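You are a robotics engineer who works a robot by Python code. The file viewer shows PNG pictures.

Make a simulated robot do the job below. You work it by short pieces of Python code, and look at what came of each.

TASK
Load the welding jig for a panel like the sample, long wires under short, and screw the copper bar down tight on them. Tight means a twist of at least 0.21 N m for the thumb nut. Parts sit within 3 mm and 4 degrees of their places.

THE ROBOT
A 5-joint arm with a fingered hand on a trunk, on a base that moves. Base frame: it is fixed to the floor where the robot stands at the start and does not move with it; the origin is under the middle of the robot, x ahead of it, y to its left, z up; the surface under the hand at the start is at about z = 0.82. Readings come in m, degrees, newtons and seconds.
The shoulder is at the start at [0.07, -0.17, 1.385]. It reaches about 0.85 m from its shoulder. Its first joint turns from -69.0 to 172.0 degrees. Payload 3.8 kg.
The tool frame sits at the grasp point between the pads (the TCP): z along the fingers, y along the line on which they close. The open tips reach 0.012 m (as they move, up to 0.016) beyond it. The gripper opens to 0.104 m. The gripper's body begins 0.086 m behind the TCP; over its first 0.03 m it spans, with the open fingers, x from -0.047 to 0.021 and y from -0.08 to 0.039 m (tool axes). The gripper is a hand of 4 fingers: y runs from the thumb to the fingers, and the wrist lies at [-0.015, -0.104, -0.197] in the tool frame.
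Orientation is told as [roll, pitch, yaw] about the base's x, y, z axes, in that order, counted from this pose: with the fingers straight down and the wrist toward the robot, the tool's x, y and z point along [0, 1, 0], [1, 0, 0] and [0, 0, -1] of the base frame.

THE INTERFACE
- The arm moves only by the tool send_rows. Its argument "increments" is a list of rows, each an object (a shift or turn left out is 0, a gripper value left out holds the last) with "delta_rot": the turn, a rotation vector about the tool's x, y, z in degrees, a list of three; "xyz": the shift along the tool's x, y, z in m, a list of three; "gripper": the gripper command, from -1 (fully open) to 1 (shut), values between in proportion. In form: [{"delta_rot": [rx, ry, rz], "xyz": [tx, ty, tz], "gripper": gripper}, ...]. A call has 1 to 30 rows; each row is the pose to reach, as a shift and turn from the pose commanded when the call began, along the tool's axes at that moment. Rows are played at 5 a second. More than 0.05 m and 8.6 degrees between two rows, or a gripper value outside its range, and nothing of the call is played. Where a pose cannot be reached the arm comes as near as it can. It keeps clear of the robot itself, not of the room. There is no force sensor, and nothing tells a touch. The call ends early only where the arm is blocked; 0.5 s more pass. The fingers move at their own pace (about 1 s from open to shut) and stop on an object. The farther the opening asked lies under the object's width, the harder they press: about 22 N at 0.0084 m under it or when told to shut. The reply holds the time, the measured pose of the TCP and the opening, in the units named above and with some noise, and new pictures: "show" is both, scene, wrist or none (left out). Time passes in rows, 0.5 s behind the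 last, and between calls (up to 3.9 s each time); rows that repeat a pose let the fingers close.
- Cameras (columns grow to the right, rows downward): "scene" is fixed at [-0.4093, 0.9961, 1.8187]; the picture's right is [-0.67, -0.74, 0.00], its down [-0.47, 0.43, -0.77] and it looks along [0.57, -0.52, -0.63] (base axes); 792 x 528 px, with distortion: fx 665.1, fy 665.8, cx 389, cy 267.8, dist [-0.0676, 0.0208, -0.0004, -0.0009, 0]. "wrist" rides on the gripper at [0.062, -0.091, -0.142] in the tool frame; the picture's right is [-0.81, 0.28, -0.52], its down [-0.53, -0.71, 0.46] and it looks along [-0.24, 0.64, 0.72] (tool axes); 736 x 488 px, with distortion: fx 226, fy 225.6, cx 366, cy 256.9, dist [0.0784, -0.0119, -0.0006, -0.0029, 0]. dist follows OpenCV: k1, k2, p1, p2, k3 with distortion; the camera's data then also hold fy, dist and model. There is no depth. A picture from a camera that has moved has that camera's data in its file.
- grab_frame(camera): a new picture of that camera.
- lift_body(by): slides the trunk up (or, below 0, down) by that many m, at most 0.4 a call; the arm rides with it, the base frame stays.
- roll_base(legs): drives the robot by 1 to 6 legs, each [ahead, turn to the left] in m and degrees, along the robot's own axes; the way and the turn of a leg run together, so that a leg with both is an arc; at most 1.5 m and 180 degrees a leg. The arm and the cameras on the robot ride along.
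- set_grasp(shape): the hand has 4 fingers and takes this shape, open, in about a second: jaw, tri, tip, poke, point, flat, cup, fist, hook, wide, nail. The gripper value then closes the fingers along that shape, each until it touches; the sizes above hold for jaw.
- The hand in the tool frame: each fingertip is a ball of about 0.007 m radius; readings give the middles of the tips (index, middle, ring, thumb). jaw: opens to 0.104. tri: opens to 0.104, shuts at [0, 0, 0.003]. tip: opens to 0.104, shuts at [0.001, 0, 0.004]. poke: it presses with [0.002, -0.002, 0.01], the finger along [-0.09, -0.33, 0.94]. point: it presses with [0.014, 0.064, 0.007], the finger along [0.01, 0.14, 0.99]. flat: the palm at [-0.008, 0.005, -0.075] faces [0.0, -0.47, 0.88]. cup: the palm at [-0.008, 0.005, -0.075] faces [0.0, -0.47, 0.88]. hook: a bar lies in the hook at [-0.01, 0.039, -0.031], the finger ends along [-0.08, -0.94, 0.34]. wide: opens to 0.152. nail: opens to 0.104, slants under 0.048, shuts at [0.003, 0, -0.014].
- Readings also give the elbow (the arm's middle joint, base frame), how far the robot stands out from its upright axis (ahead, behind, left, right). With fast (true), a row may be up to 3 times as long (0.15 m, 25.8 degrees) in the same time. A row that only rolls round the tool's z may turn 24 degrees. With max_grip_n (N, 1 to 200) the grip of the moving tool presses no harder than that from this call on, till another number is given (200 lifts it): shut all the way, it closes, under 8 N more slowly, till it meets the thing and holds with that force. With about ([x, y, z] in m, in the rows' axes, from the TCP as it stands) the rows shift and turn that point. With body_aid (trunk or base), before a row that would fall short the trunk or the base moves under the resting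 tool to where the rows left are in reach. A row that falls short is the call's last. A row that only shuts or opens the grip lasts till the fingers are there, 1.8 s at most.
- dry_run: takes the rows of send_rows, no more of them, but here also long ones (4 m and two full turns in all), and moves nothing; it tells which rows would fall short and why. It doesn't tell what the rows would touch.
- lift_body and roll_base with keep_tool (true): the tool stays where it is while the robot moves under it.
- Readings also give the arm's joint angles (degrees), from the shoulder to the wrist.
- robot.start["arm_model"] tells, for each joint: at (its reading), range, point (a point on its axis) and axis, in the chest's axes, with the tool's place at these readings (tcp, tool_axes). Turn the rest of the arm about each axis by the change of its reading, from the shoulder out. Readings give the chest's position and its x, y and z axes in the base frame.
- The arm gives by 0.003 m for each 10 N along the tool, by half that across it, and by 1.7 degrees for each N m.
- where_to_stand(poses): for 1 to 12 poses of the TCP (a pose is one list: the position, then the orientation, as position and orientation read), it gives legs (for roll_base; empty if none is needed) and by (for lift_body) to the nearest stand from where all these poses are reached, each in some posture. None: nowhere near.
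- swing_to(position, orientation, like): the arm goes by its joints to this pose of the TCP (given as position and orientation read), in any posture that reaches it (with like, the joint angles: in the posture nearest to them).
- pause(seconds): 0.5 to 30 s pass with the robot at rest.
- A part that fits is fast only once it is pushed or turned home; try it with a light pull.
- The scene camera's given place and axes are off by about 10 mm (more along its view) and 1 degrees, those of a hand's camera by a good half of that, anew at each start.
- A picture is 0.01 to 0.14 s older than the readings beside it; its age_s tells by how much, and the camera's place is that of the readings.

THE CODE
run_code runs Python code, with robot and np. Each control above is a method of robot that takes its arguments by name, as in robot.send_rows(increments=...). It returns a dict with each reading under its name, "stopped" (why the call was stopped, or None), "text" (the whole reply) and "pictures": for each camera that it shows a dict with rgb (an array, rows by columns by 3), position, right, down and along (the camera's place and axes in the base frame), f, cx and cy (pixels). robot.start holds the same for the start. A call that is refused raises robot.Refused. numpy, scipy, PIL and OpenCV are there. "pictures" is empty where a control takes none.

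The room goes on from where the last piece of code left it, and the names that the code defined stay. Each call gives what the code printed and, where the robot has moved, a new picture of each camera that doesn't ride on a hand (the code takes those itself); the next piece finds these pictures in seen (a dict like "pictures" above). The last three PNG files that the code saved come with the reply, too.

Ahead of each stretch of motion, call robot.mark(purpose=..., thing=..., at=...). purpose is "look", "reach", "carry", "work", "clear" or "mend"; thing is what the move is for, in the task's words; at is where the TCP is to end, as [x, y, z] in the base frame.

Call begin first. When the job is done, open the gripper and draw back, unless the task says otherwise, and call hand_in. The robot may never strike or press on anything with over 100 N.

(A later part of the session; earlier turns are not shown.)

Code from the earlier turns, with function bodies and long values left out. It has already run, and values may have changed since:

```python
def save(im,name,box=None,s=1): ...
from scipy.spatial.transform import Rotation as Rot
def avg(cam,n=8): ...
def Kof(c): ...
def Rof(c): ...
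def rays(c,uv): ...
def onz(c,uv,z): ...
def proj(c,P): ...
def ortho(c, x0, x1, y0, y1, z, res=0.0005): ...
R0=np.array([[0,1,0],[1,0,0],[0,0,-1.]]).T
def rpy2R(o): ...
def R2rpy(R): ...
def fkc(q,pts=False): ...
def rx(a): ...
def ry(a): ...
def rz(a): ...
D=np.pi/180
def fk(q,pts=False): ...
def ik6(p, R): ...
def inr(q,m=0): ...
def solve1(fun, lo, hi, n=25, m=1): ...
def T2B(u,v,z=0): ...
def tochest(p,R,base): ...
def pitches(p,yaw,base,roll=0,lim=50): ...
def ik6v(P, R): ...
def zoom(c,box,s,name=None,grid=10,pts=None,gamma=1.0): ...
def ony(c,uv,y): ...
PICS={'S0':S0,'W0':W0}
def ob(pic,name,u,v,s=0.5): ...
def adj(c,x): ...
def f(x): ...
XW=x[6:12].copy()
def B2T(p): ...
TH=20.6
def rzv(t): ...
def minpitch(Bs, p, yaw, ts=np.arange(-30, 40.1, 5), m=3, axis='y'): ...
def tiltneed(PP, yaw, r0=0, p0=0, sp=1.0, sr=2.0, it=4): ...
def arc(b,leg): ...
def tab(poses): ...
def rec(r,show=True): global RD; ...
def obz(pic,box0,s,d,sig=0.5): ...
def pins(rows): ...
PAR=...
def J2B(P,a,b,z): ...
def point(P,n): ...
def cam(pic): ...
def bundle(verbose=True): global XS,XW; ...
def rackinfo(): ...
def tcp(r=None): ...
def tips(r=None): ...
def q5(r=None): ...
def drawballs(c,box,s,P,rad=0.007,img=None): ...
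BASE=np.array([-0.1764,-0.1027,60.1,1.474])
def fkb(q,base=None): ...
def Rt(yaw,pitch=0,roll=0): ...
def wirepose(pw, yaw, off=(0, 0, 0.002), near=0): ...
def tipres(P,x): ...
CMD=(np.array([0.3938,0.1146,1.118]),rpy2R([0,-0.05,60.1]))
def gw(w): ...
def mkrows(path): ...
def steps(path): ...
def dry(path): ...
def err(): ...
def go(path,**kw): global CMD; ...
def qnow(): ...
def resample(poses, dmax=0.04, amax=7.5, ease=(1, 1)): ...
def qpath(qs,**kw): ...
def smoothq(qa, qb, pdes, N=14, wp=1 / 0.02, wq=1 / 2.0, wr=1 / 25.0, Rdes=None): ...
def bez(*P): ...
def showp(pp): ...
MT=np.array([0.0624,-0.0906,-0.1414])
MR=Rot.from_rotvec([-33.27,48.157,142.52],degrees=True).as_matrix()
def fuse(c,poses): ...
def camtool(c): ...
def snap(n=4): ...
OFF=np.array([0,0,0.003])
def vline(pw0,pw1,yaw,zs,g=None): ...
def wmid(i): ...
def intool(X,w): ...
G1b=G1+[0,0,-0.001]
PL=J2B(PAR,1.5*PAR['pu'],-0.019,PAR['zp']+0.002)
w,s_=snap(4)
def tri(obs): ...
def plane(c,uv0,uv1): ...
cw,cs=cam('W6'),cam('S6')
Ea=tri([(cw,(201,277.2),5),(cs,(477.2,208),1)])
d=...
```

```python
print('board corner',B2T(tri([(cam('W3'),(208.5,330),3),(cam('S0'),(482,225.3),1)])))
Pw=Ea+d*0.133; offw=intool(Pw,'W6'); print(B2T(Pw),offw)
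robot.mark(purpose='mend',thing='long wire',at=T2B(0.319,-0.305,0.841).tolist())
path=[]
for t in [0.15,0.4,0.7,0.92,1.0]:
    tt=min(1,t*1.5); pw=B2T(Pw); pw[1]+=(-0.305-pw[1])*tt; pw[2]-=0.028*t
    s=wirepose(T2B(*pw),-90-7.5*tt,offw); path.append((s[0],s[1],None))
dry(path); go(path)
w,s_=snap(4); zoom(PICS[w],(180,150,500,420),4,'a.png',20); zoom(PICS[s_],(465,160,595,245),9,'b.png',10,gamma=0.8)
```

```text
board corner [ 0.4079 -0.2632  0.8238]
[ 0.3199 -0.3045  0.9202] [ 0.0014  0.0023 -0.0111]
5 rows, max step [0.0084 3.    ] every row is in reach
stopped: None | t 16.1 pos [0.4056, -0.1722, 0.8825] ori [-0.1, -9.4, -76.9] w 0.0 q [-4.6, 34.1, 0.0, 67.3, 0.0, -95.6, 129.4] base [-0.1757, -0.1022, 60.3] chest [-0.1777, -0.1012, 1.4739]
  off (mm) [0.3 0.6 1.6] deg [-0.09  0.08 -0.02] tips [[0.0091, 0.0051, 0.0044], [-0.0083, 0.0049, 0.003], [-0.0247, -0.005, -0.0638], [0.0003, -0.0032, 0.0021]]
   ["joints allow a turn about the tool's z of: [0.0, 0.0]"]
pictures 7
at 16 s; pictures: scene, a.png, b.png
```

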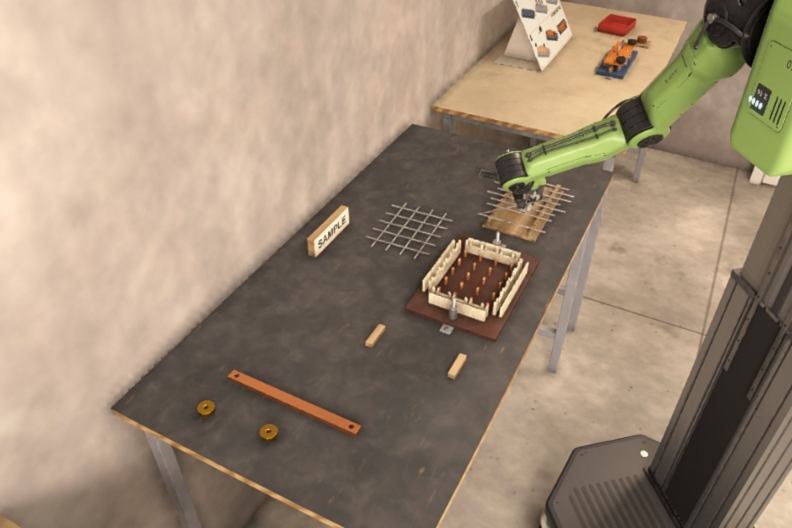

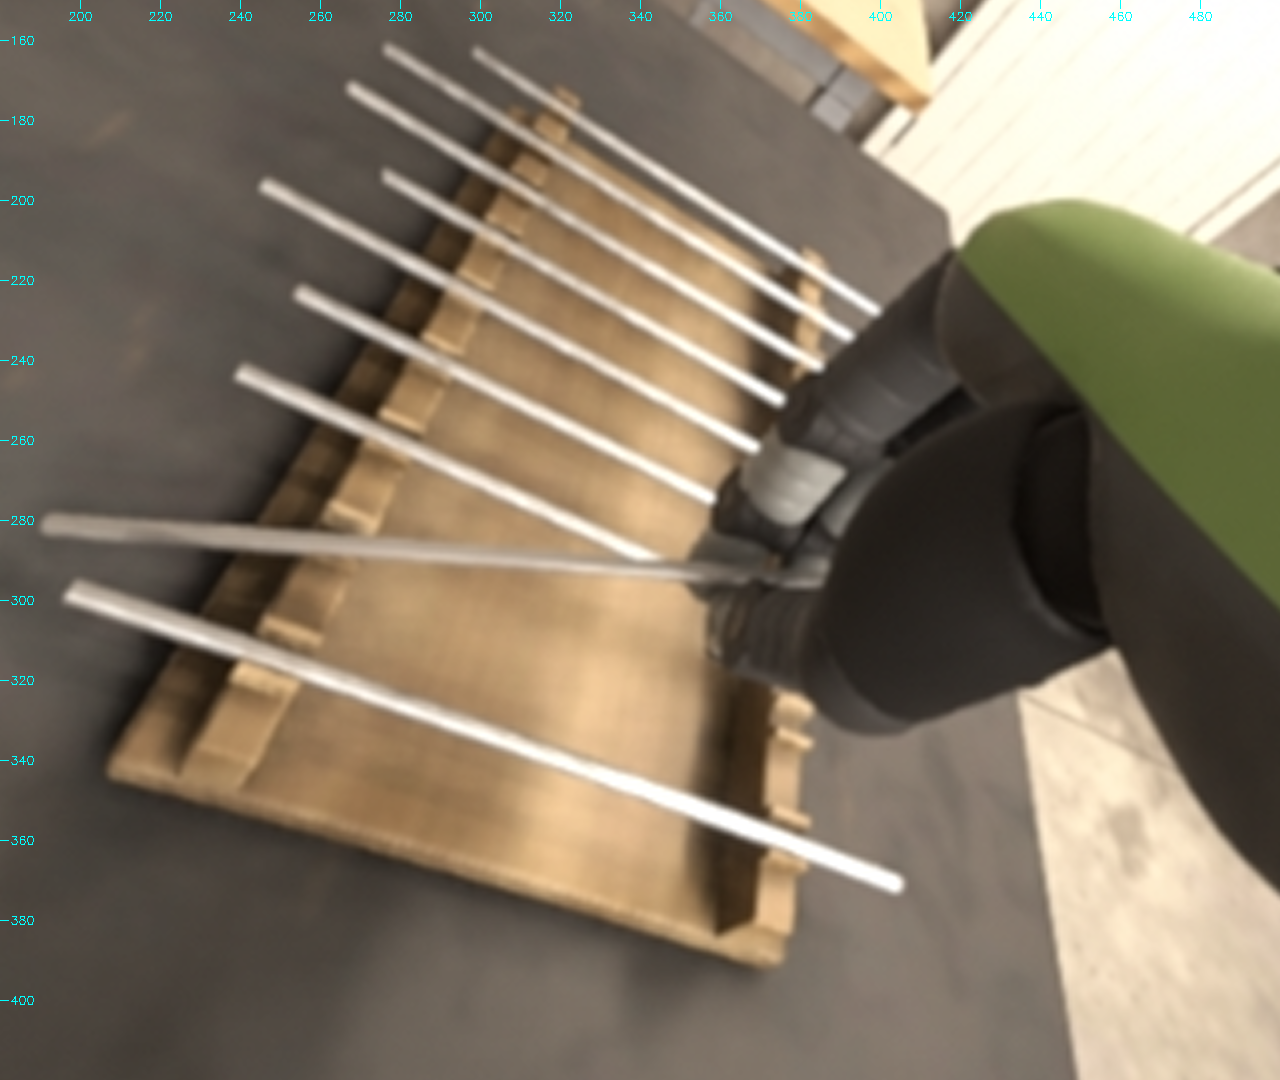

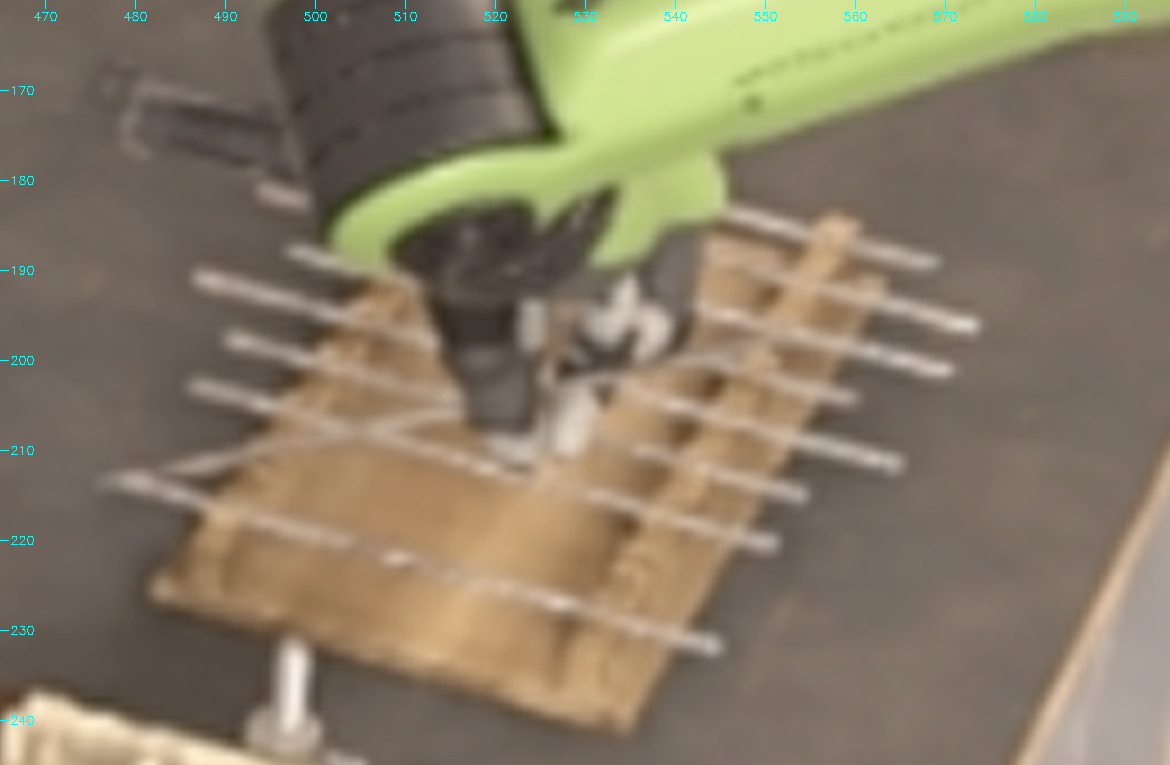

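```python
cw,cs=cam('W7'),cam('S7')
Ea=tri([(cw,(190.5,281),5),(cs,(476,213.8),1)]); print(B2T(Ea))
d=np.cross(plane(cw,(190.5,281),(385,293.7)),plane(cs,(476,213.8),(515,205.4))); d/=np.linalg.norm(d); d*=np.sign(d[2]); print(B2T(d),B2T(Ea+d*0.05),B2T(Ea+d*0.14))
p0=B2T(CMD[0]+CMD[1]@offw); print(p0)
p1=np.array([0.321,-0.3052,0.8515]); path=[]
for t in [0.1,0.28,0.5,0.72,0.9,1.0]:
    s=wirepose(T2B(*(p0+(p1-p0)*t)),-97.5+7.5*t,offw*[1,1-t,1]); path.append((s[0],s[1],None))
print(B2T(path[-1][0])); go(path)
w,s_=snap(4); zoom(PICS[w],(160,150,500,420),4,'a.png',20); zoom(PICS[s_],(455,160,595,245),9,'b.png',10,gamma=0.8)
```

```text
[ 0.438  -0.297   0.8289]
[-0.8817 -0.0747  0.4659] [ 0.3939 -0.3007  0.8522] [ 0.3145 -0.3074  0.8941]
[ 0.3199 -0.305   0.8922]
[ 0.3196 -0.306   0.8404]
stopped: None | t 18.5 pos [0.4066, -0.1744, 0.8414] ori [0.1, -4.1, -69.5] w 0.0 q [-6.0, 32.8, 0.0, 62.0, 0.0, -81.7, 125.4] base [-0.1757, -0.1022, 60.3] chest [-0.1778, -0.1011, 1.4739]
  off (mm) [-0.3 -0.4  1. ] deg [ 0.12 -0.06 -0.09] tips [[0.0088, 0.0037, 0.0031], [-0.0089, 0.0044, 0.0036], [-0.025, -0.0047, -0.0661], [0.0002, -0.0026, 0.0022]]
   ["joints allow a turn about the tool's z of: [0.0, 0.0]"]
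pictures 8
at 19 s; pictures: scene, a.png, b.png
```

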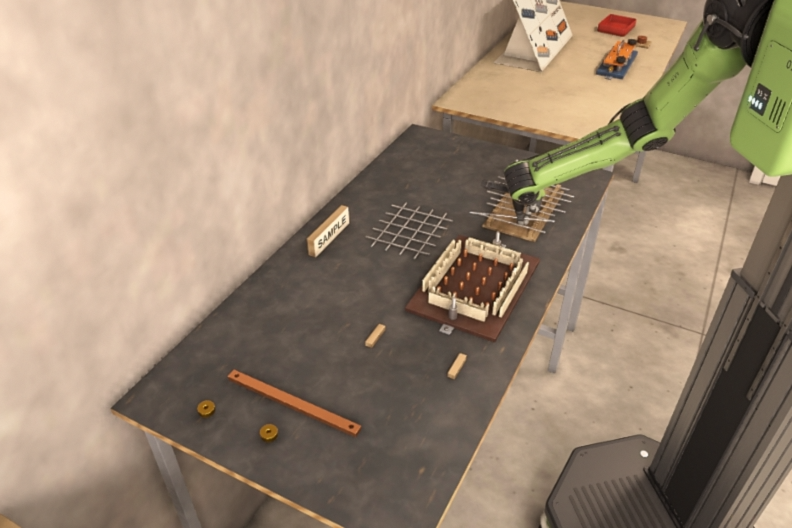

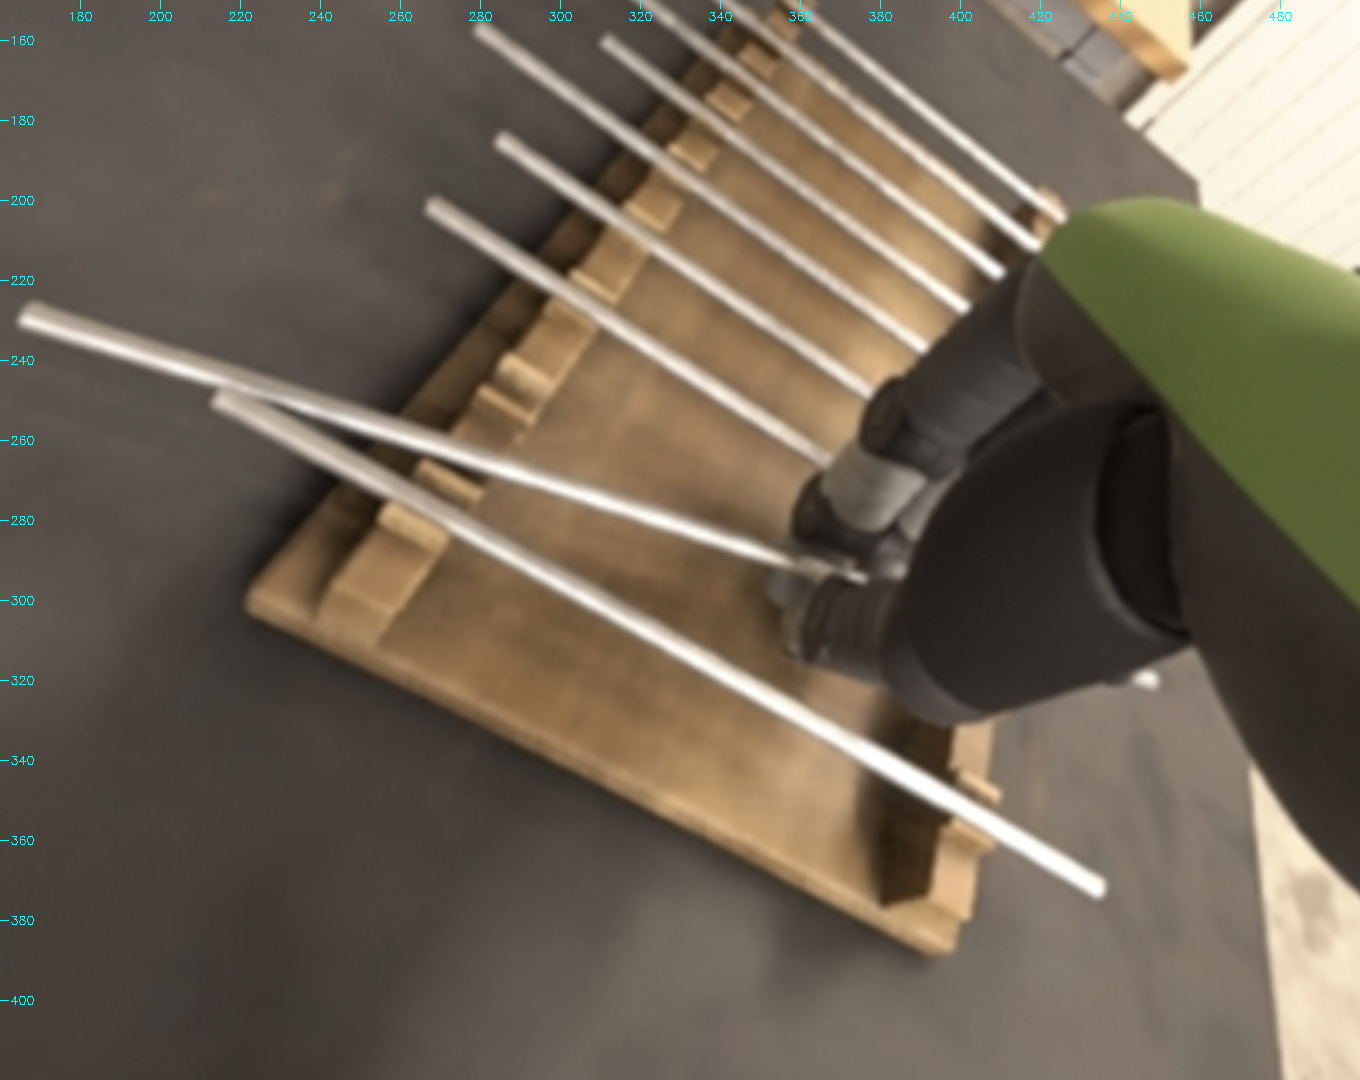

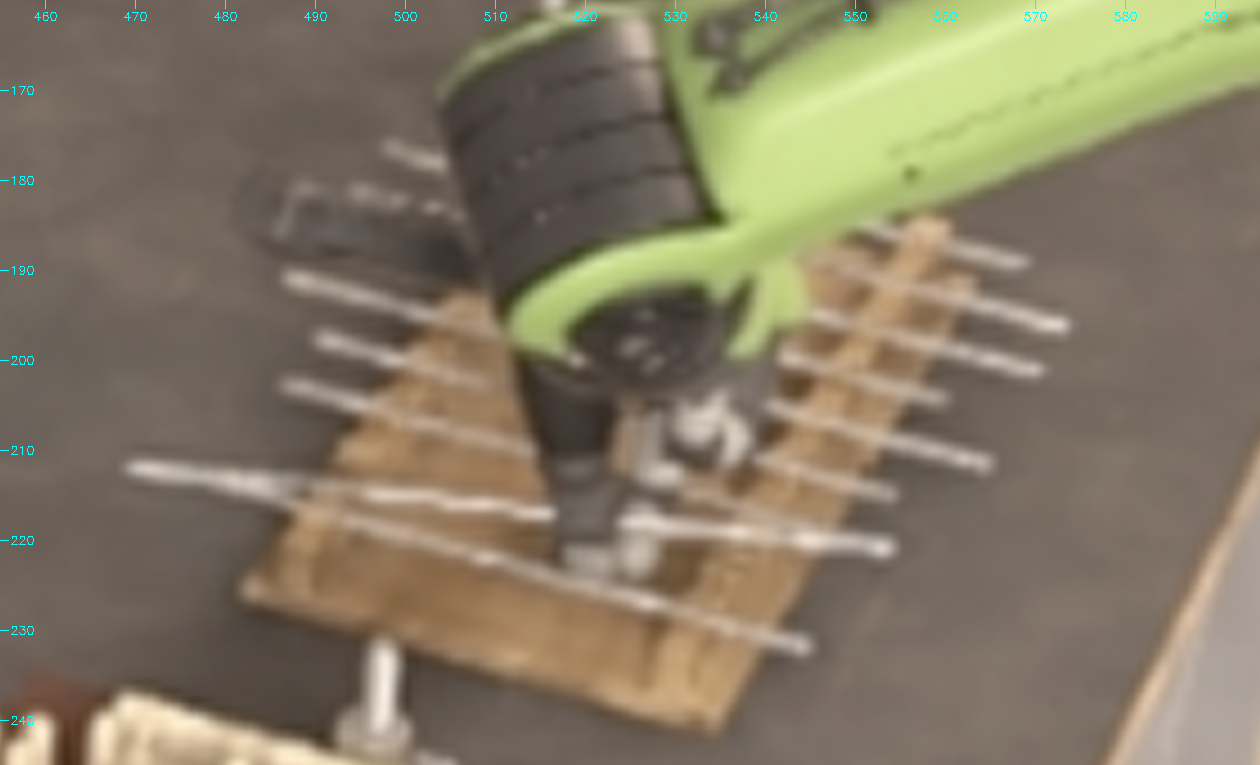

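```python
cw,cs=cam('W8'),cam('S8')
Ea=tri([(cw,(166,228.5),5),(cs,(469,211.8),1)]); Eb=tri([(cw,(449,320),5),(cs,(554.3,220.9),1)])
print(B2T(Ea),B2T(Eb),np.linalg.norm(Ea-Eb),B2T((Ea+Eb)/2),np.degrees(np.arctan2(*B2T(Ea-Eb)[1::-1])))
print(intool([Ea,Eb],'W8'))
print('w0',B2T(onz(cw,[(214,249.5),(435.5,372.3)],PAR['zw'])),B2T(point(PAR,'w0a')),B2T(point(PAR,'w0b')))
o=ortho(cw,0.33,0.56,-0.24,-0.08,0.8466,0.0002); save(o,'a.png')
save(drawballs(cw,(325,240,415,335),11,tips(),img=zoom(PICS['W8'],(325,240,415,335),11,None,10,gamma=0.55)),'b.png')
```

```text
[ 0.4512 -0.2786  0.8421] [ 0.2411 -0.3272  0.852 ] 0.2158324874858281 [ 0.3462 -0.3029  0.847 ] 13.03182807840769
[[ 0.1315 -0.0275 -0.0028]
 [-0.0786  0.0218 -0.0094]]
w0 [[ 0.4257 -0.2783  0.8466]
 [ 0.2511 -0.2782  0.8466]] [ 0.4253 -0.279   0.8466] [ 0.2501 -0.2786  0.8466]
at 19 s; pictures: a.png, b.png
```

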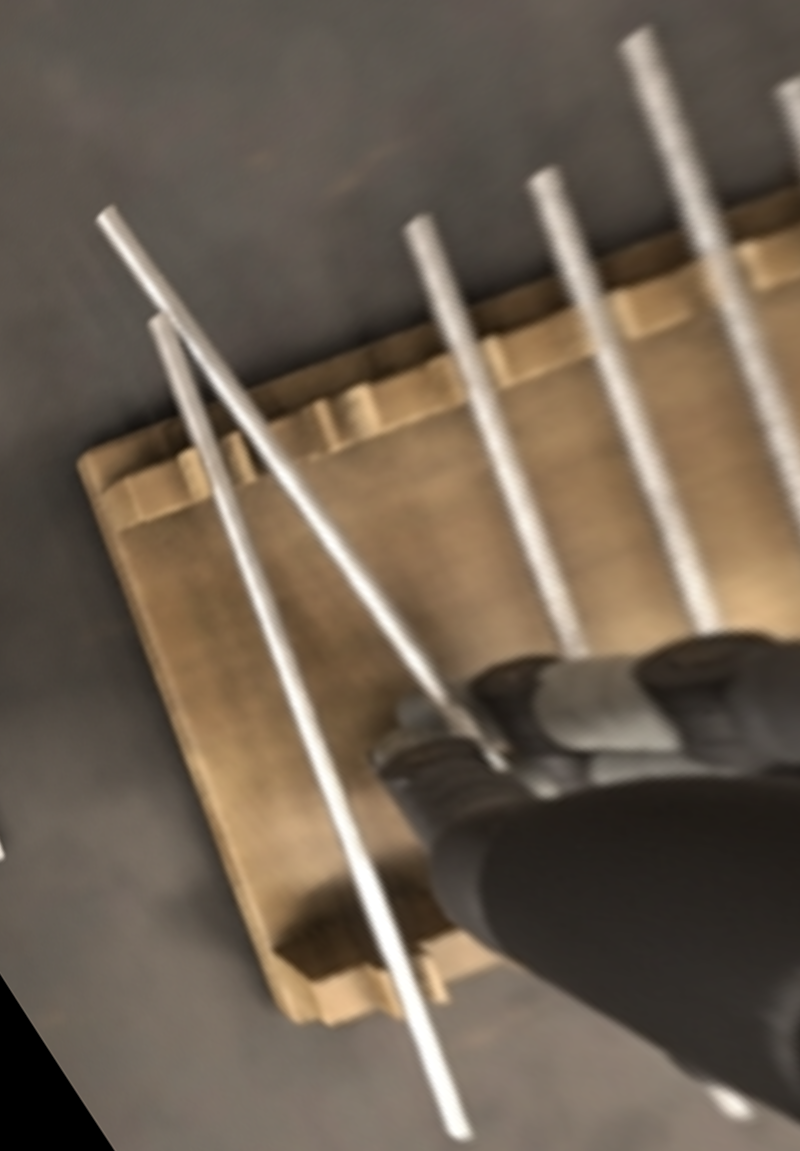

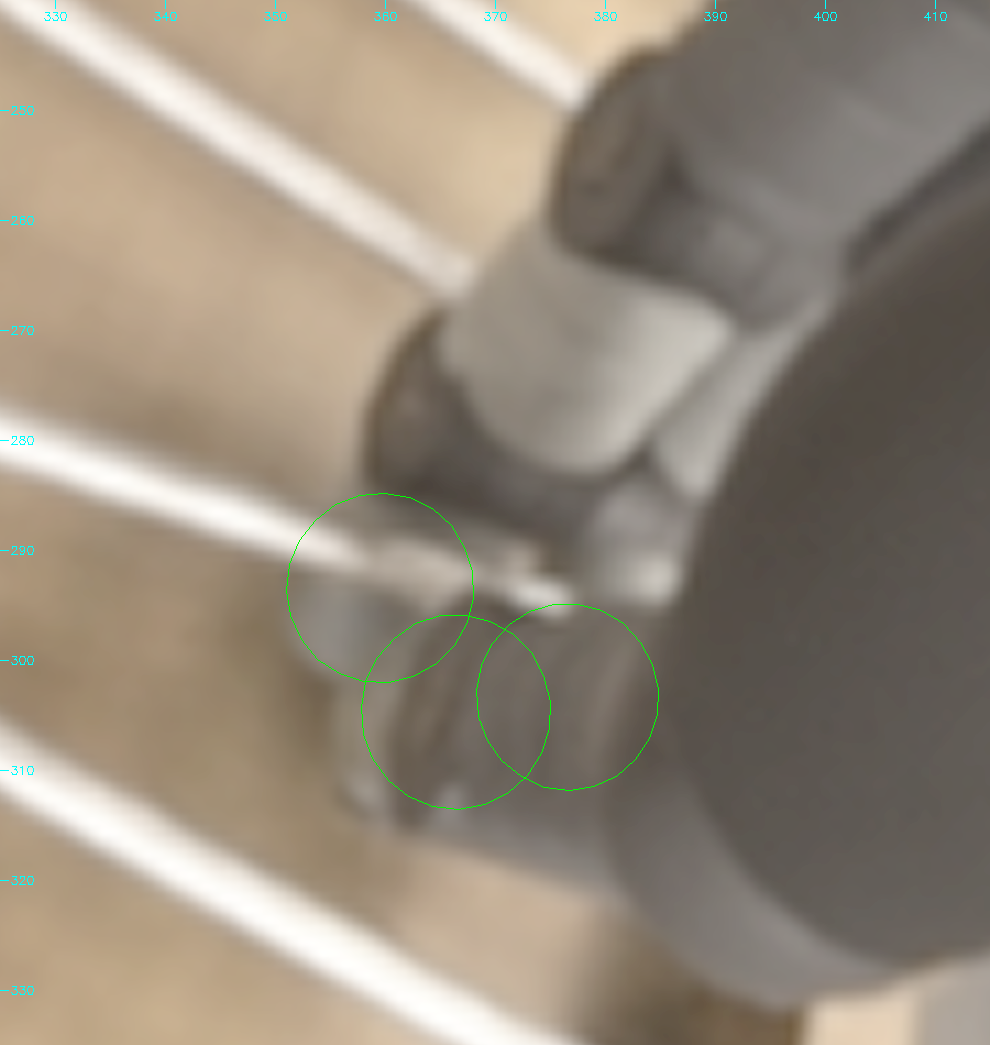

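```python
go([(CMD[0],CMD[1],gw(0.004)),(CMD[0],CMD[1],gw(0.009)),(CMD[0],CMD[1],gw(0.015))])
w,s_=snap(4); zoom(PICS[w],(150,150,500,420),4,'a.png',20); zoom(PICS[s_],(455,160,595,245),9,'b.png',10,gamma=0.8)
```

```text
stopped: None | t 20.6 pos [0.4062, -0.1723, 0.8468] ori [0.3, -4.6, -69.5] w 0.0165 q [-6.0, 33.1, 0.0, 62.8, 0.0, -82.7, 125.5] base [-0.1757, -0.1022, 60.3] chest [-0.1801, -0.1014, 1.475]
  off (mm) [-0.7  1.7  6.4] deg [-0.28 -0.42 -0.08] tips [[0.0079, 0.014, 0.0034], [-0.0095, 0.0145, 0.0021], [-0.0252, -0.006, -0.0565], [-0.0008, -0.0126, 0.0022]]
   ["joints allow a turn about the tool's z of: [0.0, 0.0]"]
pictures 9
at 21 s; pictures: scene, a.png, b.png
```

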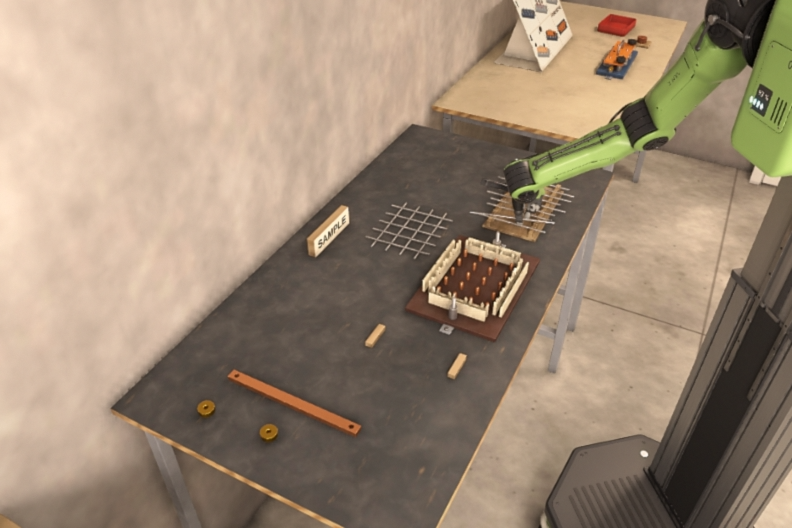

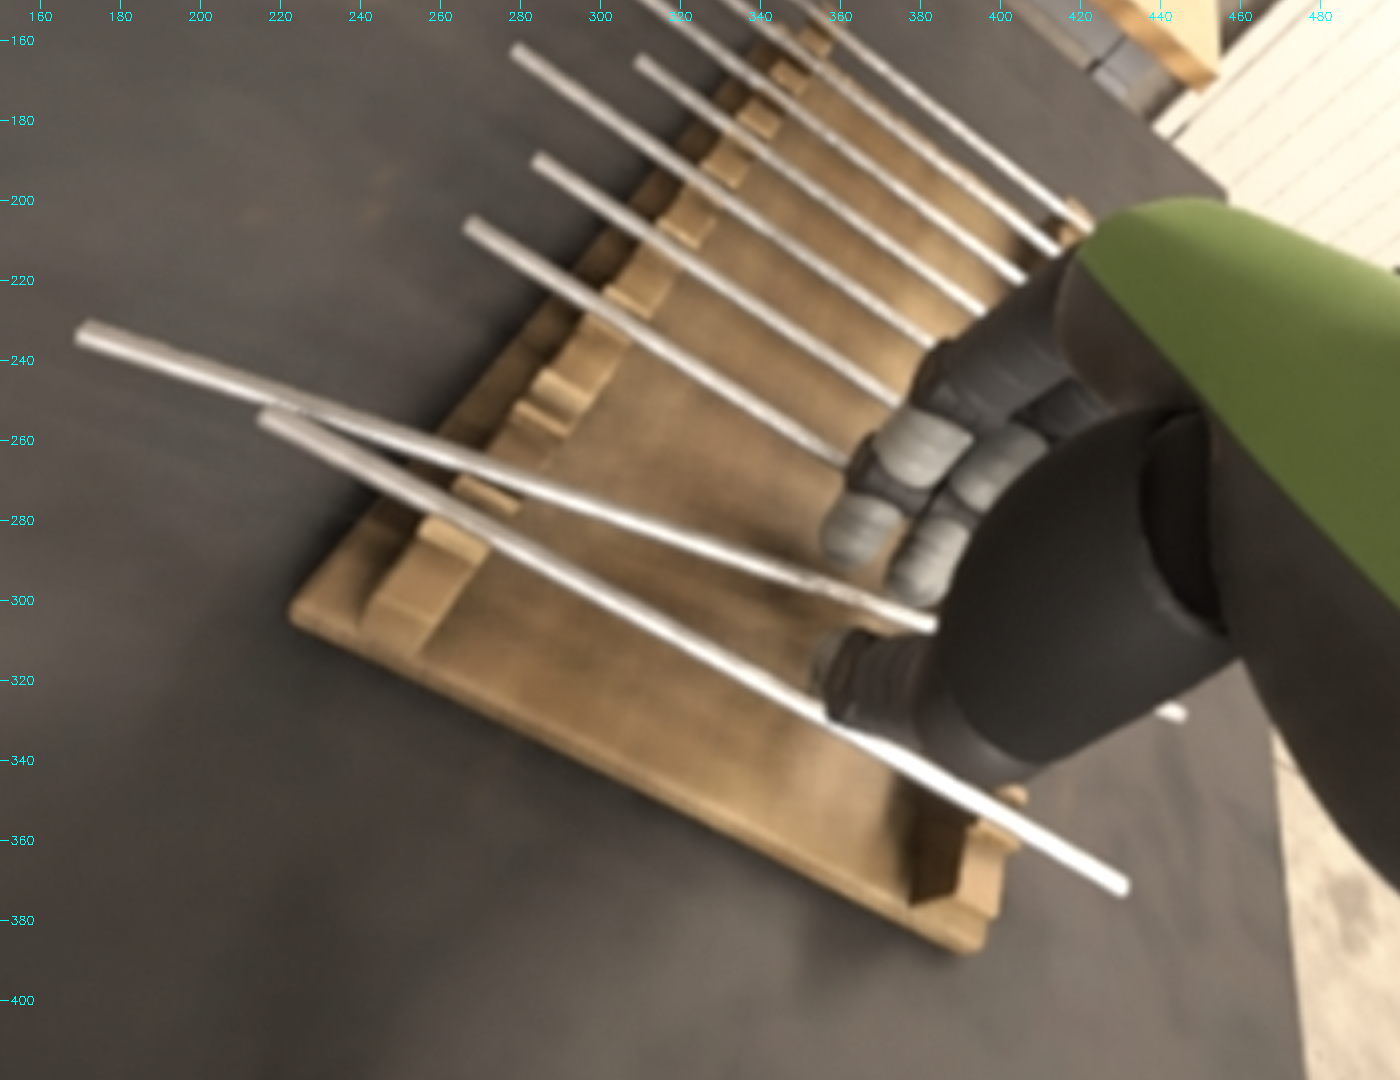

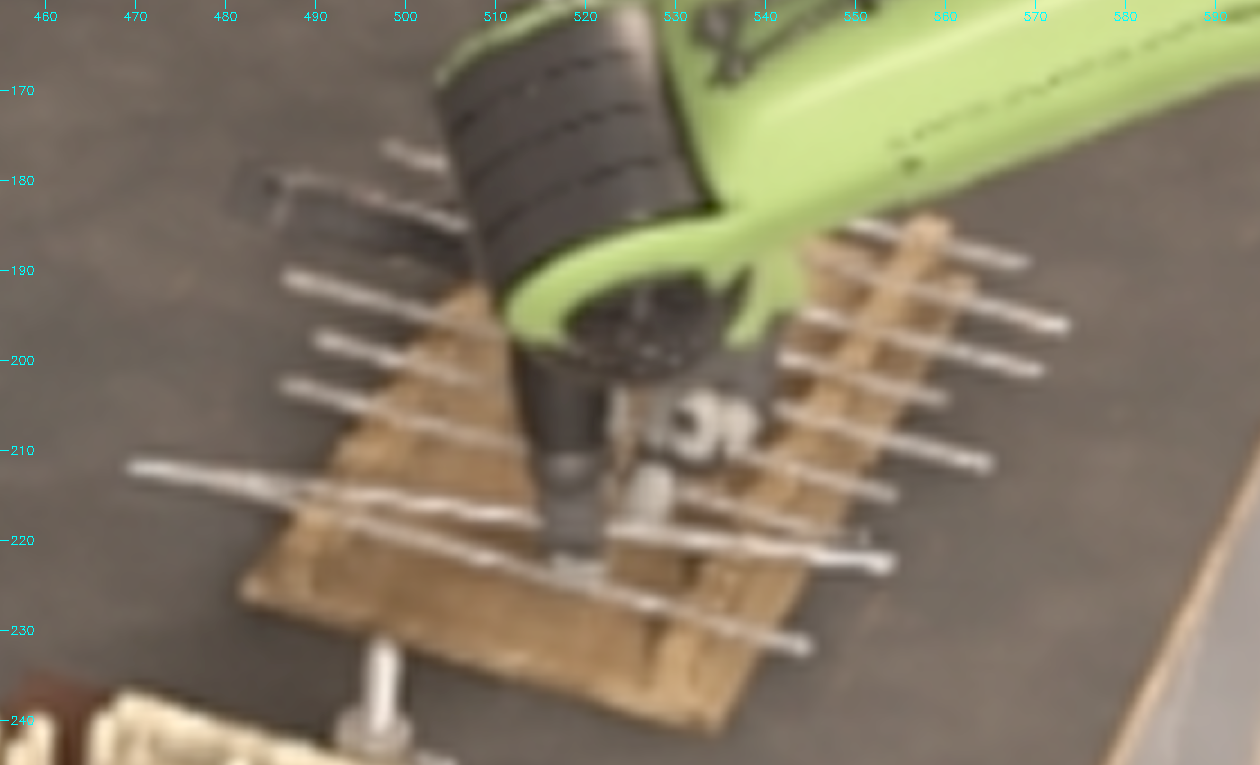

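```python
s=wirepose(T2B(0.3196,-0.306,0.849),-90,OFF)
go([(s[0],s[1],None)])
w,s_=snap(4)
def toolcam():
    c=dict(PICS['W3']); c['position']=MT.copy(); c['right'],c['down'],c['along']=MR.T; return adj(c,XW)
TC=toolcam()
def onx(uv,x):
    d=rays(TC,uv); t=(x-TC['position'][0])/d[:,0]; return TC['position']+d*t[:,None]
for x in (0.014,0.016,0.018):
    print(x,'open DIP,PIP',onx([(364.5,266.5),(381.5,243)],x).ravel(),'shut',onx([(362,277),(379.5,253)],x).ravel())
for x in (0.007,0.009): print('thumb IP',onx([(359.5,319),(364,304)],x).ravel())
zoom(PICS[w],(150,150,500,420),4,'a.png',20); zoom(PICS[s_],(455,160,595,245),9,'b.png',10,gamma=0.8)
zoom(PICS['S1'],(400,130,500,225),10,'c.png',10,gamma=0.8)
```

```text
stopped: None | t 21.4 pos [0.4061, -0.1741, 0.8534] ori [-0.2, -5.4, -69.6] w 0.0158 q [-6.7, 33.4, 0.0, 65.2, 0.0, -85.3, 125.6] base [-0.1758, -0.1022, 60.3] chest [-0.1763, -0.1026, 1.4752]
  off (mm) [-0.6 -0.4  1.4] deg [-0.26  0.11 -0.22] tips [[0.0079, 0.014, 0.0034], [-0.0073, 0.0198, 0.0066], [-0.0252, -0.006, -0.0565], [-0.0002, -0.0165, 0.0037]]
   ["joints allow a turn about the tool's z of: [0.0, 0.0]"]
pictures 10
0.014 open DIP,PIP [ 0.014   0.0275 -0.001   0.014   0.0437 -0.0204] shut [ 0.014   0.0139 -0.0045  0.014   0.0296 -0.0235]
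0.016 open DIP,PIP [ 0.016   0.0229 -0.0067  0.016   0.0385 -0.0254] shut [ 0.016   0.0098 -0.0101  0.016   0.0249 -0.0283]
0.018 open DIP,PIP [ 0.018   0.0183 -0.0124  0.018   0.0332 -0.0304] shut [ 0.018   0.0057 -0.0157  0.018   0.0202 -0.0332]
thumb IP [ 0.007  -0.0229 -0.0111  0.007  -0.0102 -0.0102]
thumb IP [ 0.009  -0.0252 -0.0158  0.009  -0.013  -0.0149]
at 22 s; pictures: scene, a.png, b.png, c.png
```

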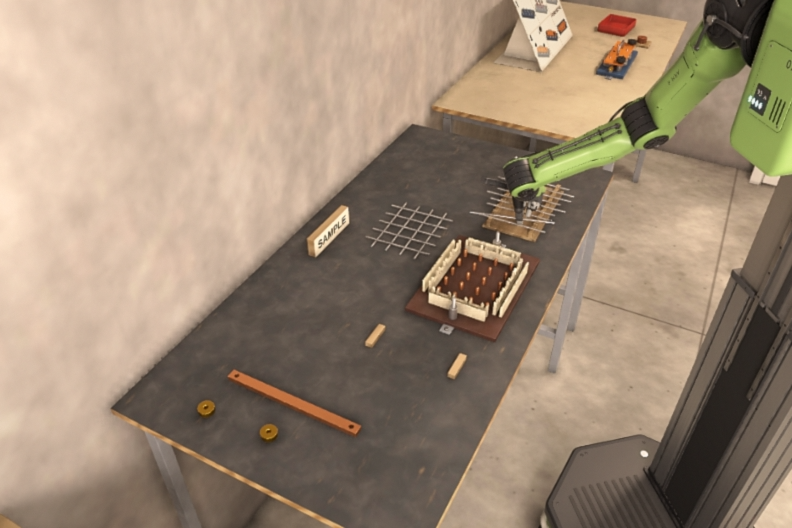

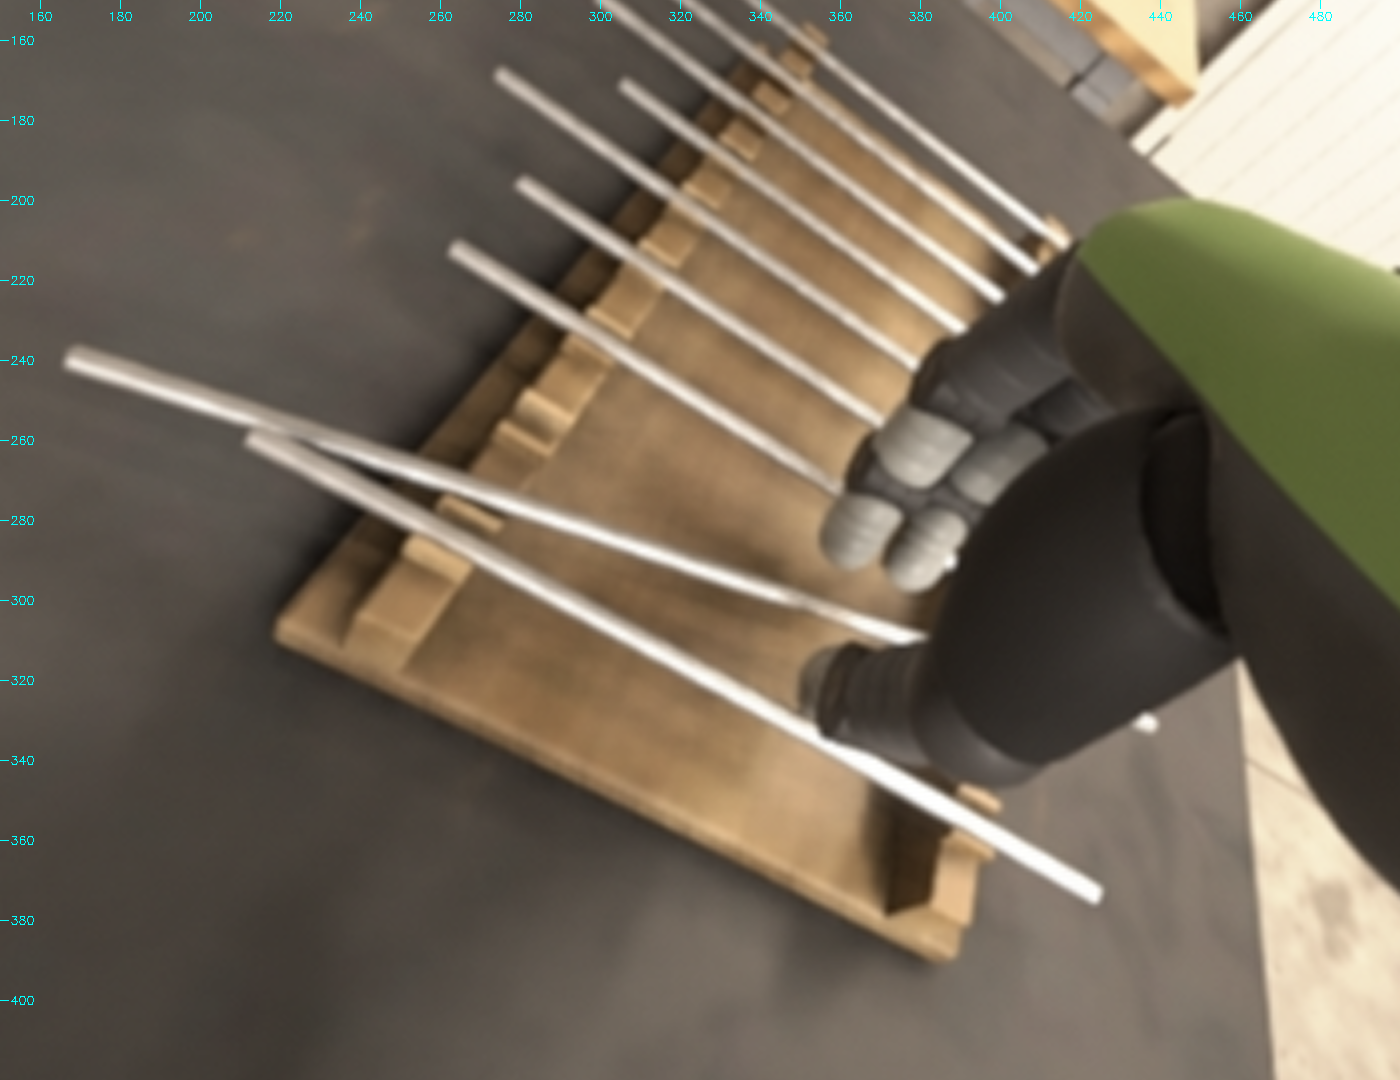

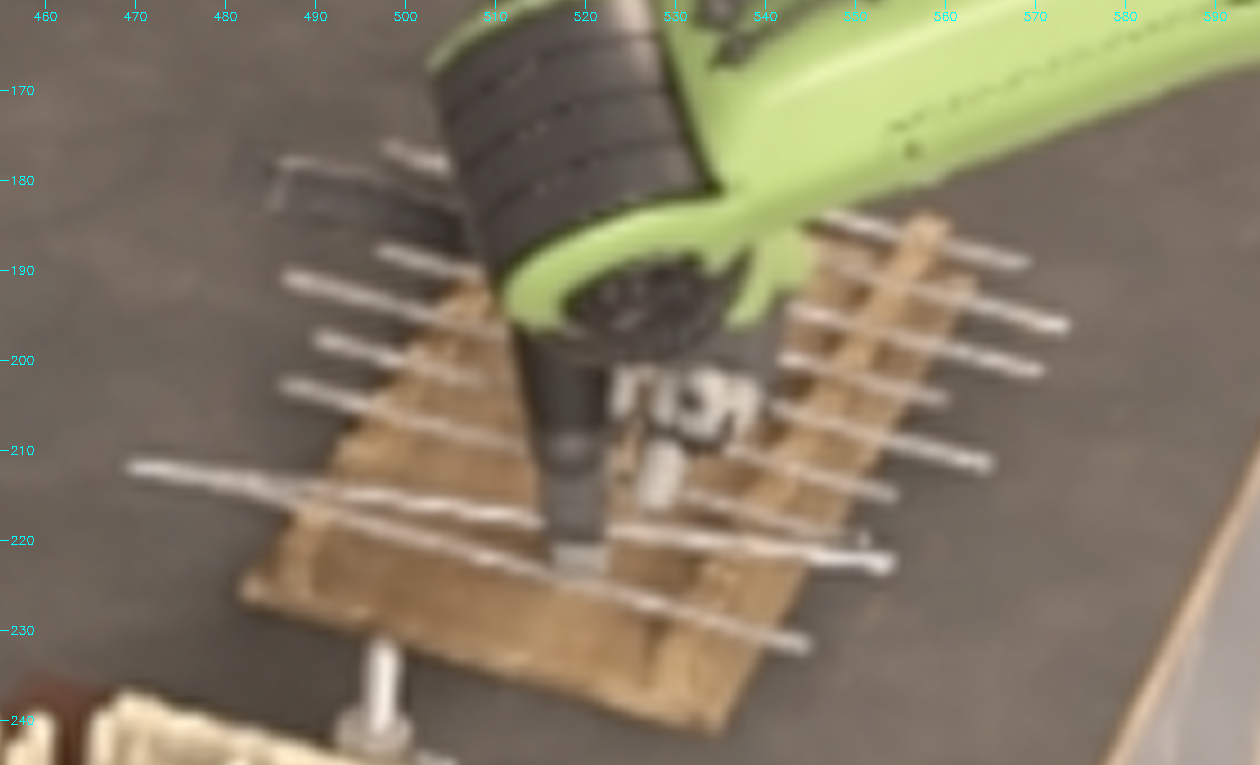

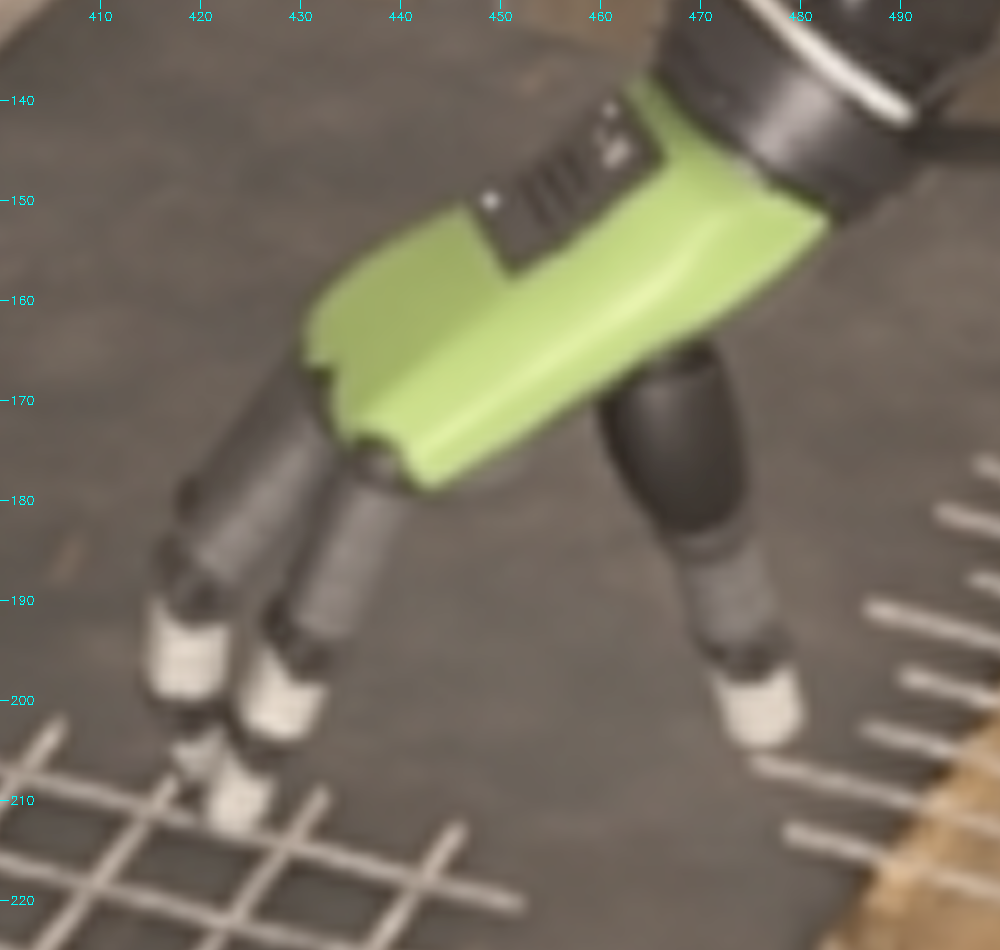

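```python
cw,cs=cam('W10'),cam('S10')
Ea=tri([(cw,(167.5,239.5),5),(cs,(469,211.8),1)]); Eb=tri([(cw,(438.7,331.2),5),(cs,(554.2,222.5),1)])
print(B2T(Ea),B2T(Eb),np.linalg.norm(Ea-Eb),B2T((Ea+Eb)/2),np.degrees(np.arctan2(*B2T(Ea-Eb)[1::-1])))
print('w0',B2T(onz(cw,[(212.5,259.3),(424.5,374.3)],PAR['zw'])),B2T(point(PAR,'w0a')),B2T(point(PAR,'w0b')))
for z in (0.843,0.845,0.847,0.849):
    e=onz(cw,[(167.5,239.5),(438.7,331.2)],z); print(z,B2T(e).ravel(),np.linalg.norm(e[0]-e[1]),B2T(e.mean(0)),proj(cs,e).ravel())
print(proj(cs,[point(PAR,'w0a'),point(PAR,'w0b')]).ravel())
```

```text
[ 0.4515 -0.2795  0.8415] [ 0.2395 -0.3203  0.8513] 0.2161413354826848 [ 0.3455 -0.2999  0.8464] 10.896110069014362
w0 [[ 0.4257 -0.2785  0.8466]
 [ 0.2509 -0.278   0.8466]] [ 0.4253 -0.279   0.8466] [ 0.2501 -0.2786  0.8466]
0.843 [ 0.4509 -0.2787  0.843   0.2309 -0.3273  0.843 ] 0.22525517135641376 [ 0.3409 -0.303   0.843 ] [469.2681 211.6075 557.8168 224.6989]
0.845 [ 0.45   -0.2777  0.845   0.233  -0.3256  0.845 ] 0.22226433288349837 [ 0.3415 -0.3017  0.845 ] [469.4761 211.2581 556.947  224.1803]
0.847 [ 0.4491 -0.2766  0.847   0.235  -0.324   0.847 ] 0.21927349441058297 [ 0.3421 -0.3003  0.847 ] [469.6847 210.9078 556.0753 223.6607]
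0.849 [ 0.4483 -0.2756  0.849   0.2371 -0.3223  0.849 ] 0.21628265593766746 [ 0.3427 -0.2989  0.849 ] [469.8939 210.5565 555.2017 223.14  ]
[478.6856 212.9893 544.8603 231.7121]
at 22 s; pictures: none, as the robot has not moved
```

```python
CMD=(CMD[0]+[-0.0004,0.0003,0.0011],CMD[1]); BASE[3]+=0.001
def align(a,b):
    a=a/np.linalg.norm(a); b=b/np.linalg.norm(b); v=np.cross(a,b); s=np.linalg.norm(v)
    return np.eye(3) if s<1e-9 else Rot.from_rotvec(v/s*np.arctan2(s,a@b)).as_matrix()
def wpose(pw,yaw,off,dt=(1,0,0),slope=0,near=0):
    # wire point pw at tool point off, the wire's tool direction dt laid along heading yaw+90 (table), rising by slope
    A=align(np.array(dt,float),np.array([1.,0,0]))
    def RR(t): return rz((yaw+TH)*D)@rx(slope*D)@ry(t*D)@R0@A
    s=solve1(lambda t: tochest(np.array(pw)-RR(t)@np.array(off),RR(t),BASE),-45,45,19)
    if not s: return None
    t,q=min(s,key=lambda a:abs(a[0]-near)); R=RR(t); return np.array(pw)-R@np.array(off),R,t,q
OFF=np.array([0,0,0.0025])
C1=T2B(0.3455,-0.3000,0.8467); pc=CMD[0]+CMD[1]@OFF
robot.mark(purpose='mend',thing='long wire',at=C1.tolist())
path=[]
for t,up in [(0.15,0.001),(0.45,0.002),(0.8,0.002),(1.0,0.001),(1.0,0)]:
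    tgt=C1+T2B(0,-0.0015,0); s=wpose(pc+(tgt-pc)*t+[0,0,up],-90+10.9*t,OFF,slope=-2.6*t); path.append((s[0],s[1],gw(0.0095)))
go(path)
w,s_=snap(4); save(drawballs(cam(w),(180,150,500,420),4,tips()),'a.png'); zoom(PICS[s_],(455,160,595,245),9,'b.png',10,gamma=0.8)
print(intool([Ea,Eb,C1],w))
```

```text
stopped: None | t 23.5 pos [0.4285, -0.161, 0.8485] ori [-2.6, -2.6, -58.2] w 0.0092 q [-5.0, 34.4, 0.0, 62.0, 0.0, -77.5, 114.3] base [-0.1757, -0.1022, 60.3] chest [-0.1764, -0.103, 1.4753]
  off (mm) [-1.  -0.5 -0.7] deg [0.01 0.   0.18] tips [[0.0087, 0.0124, 0.0036], [-0.0097, 0.0119, 0.0045], [-0.0255, -0.0069, -0.0567], [-0.0003, -0.0096, 0.0014]]
   ["joints allow a turn about the tool's z of: [0.0, -10.0]"]
pictures 11
[[ 0.1092 -0.0019  0.0018]
 [-0.1069 -0.0023  0.002 ]
 [ 0.0011 -0.002   0.0016]]
at 24 s; pictures: scene, a.png, b.png
```

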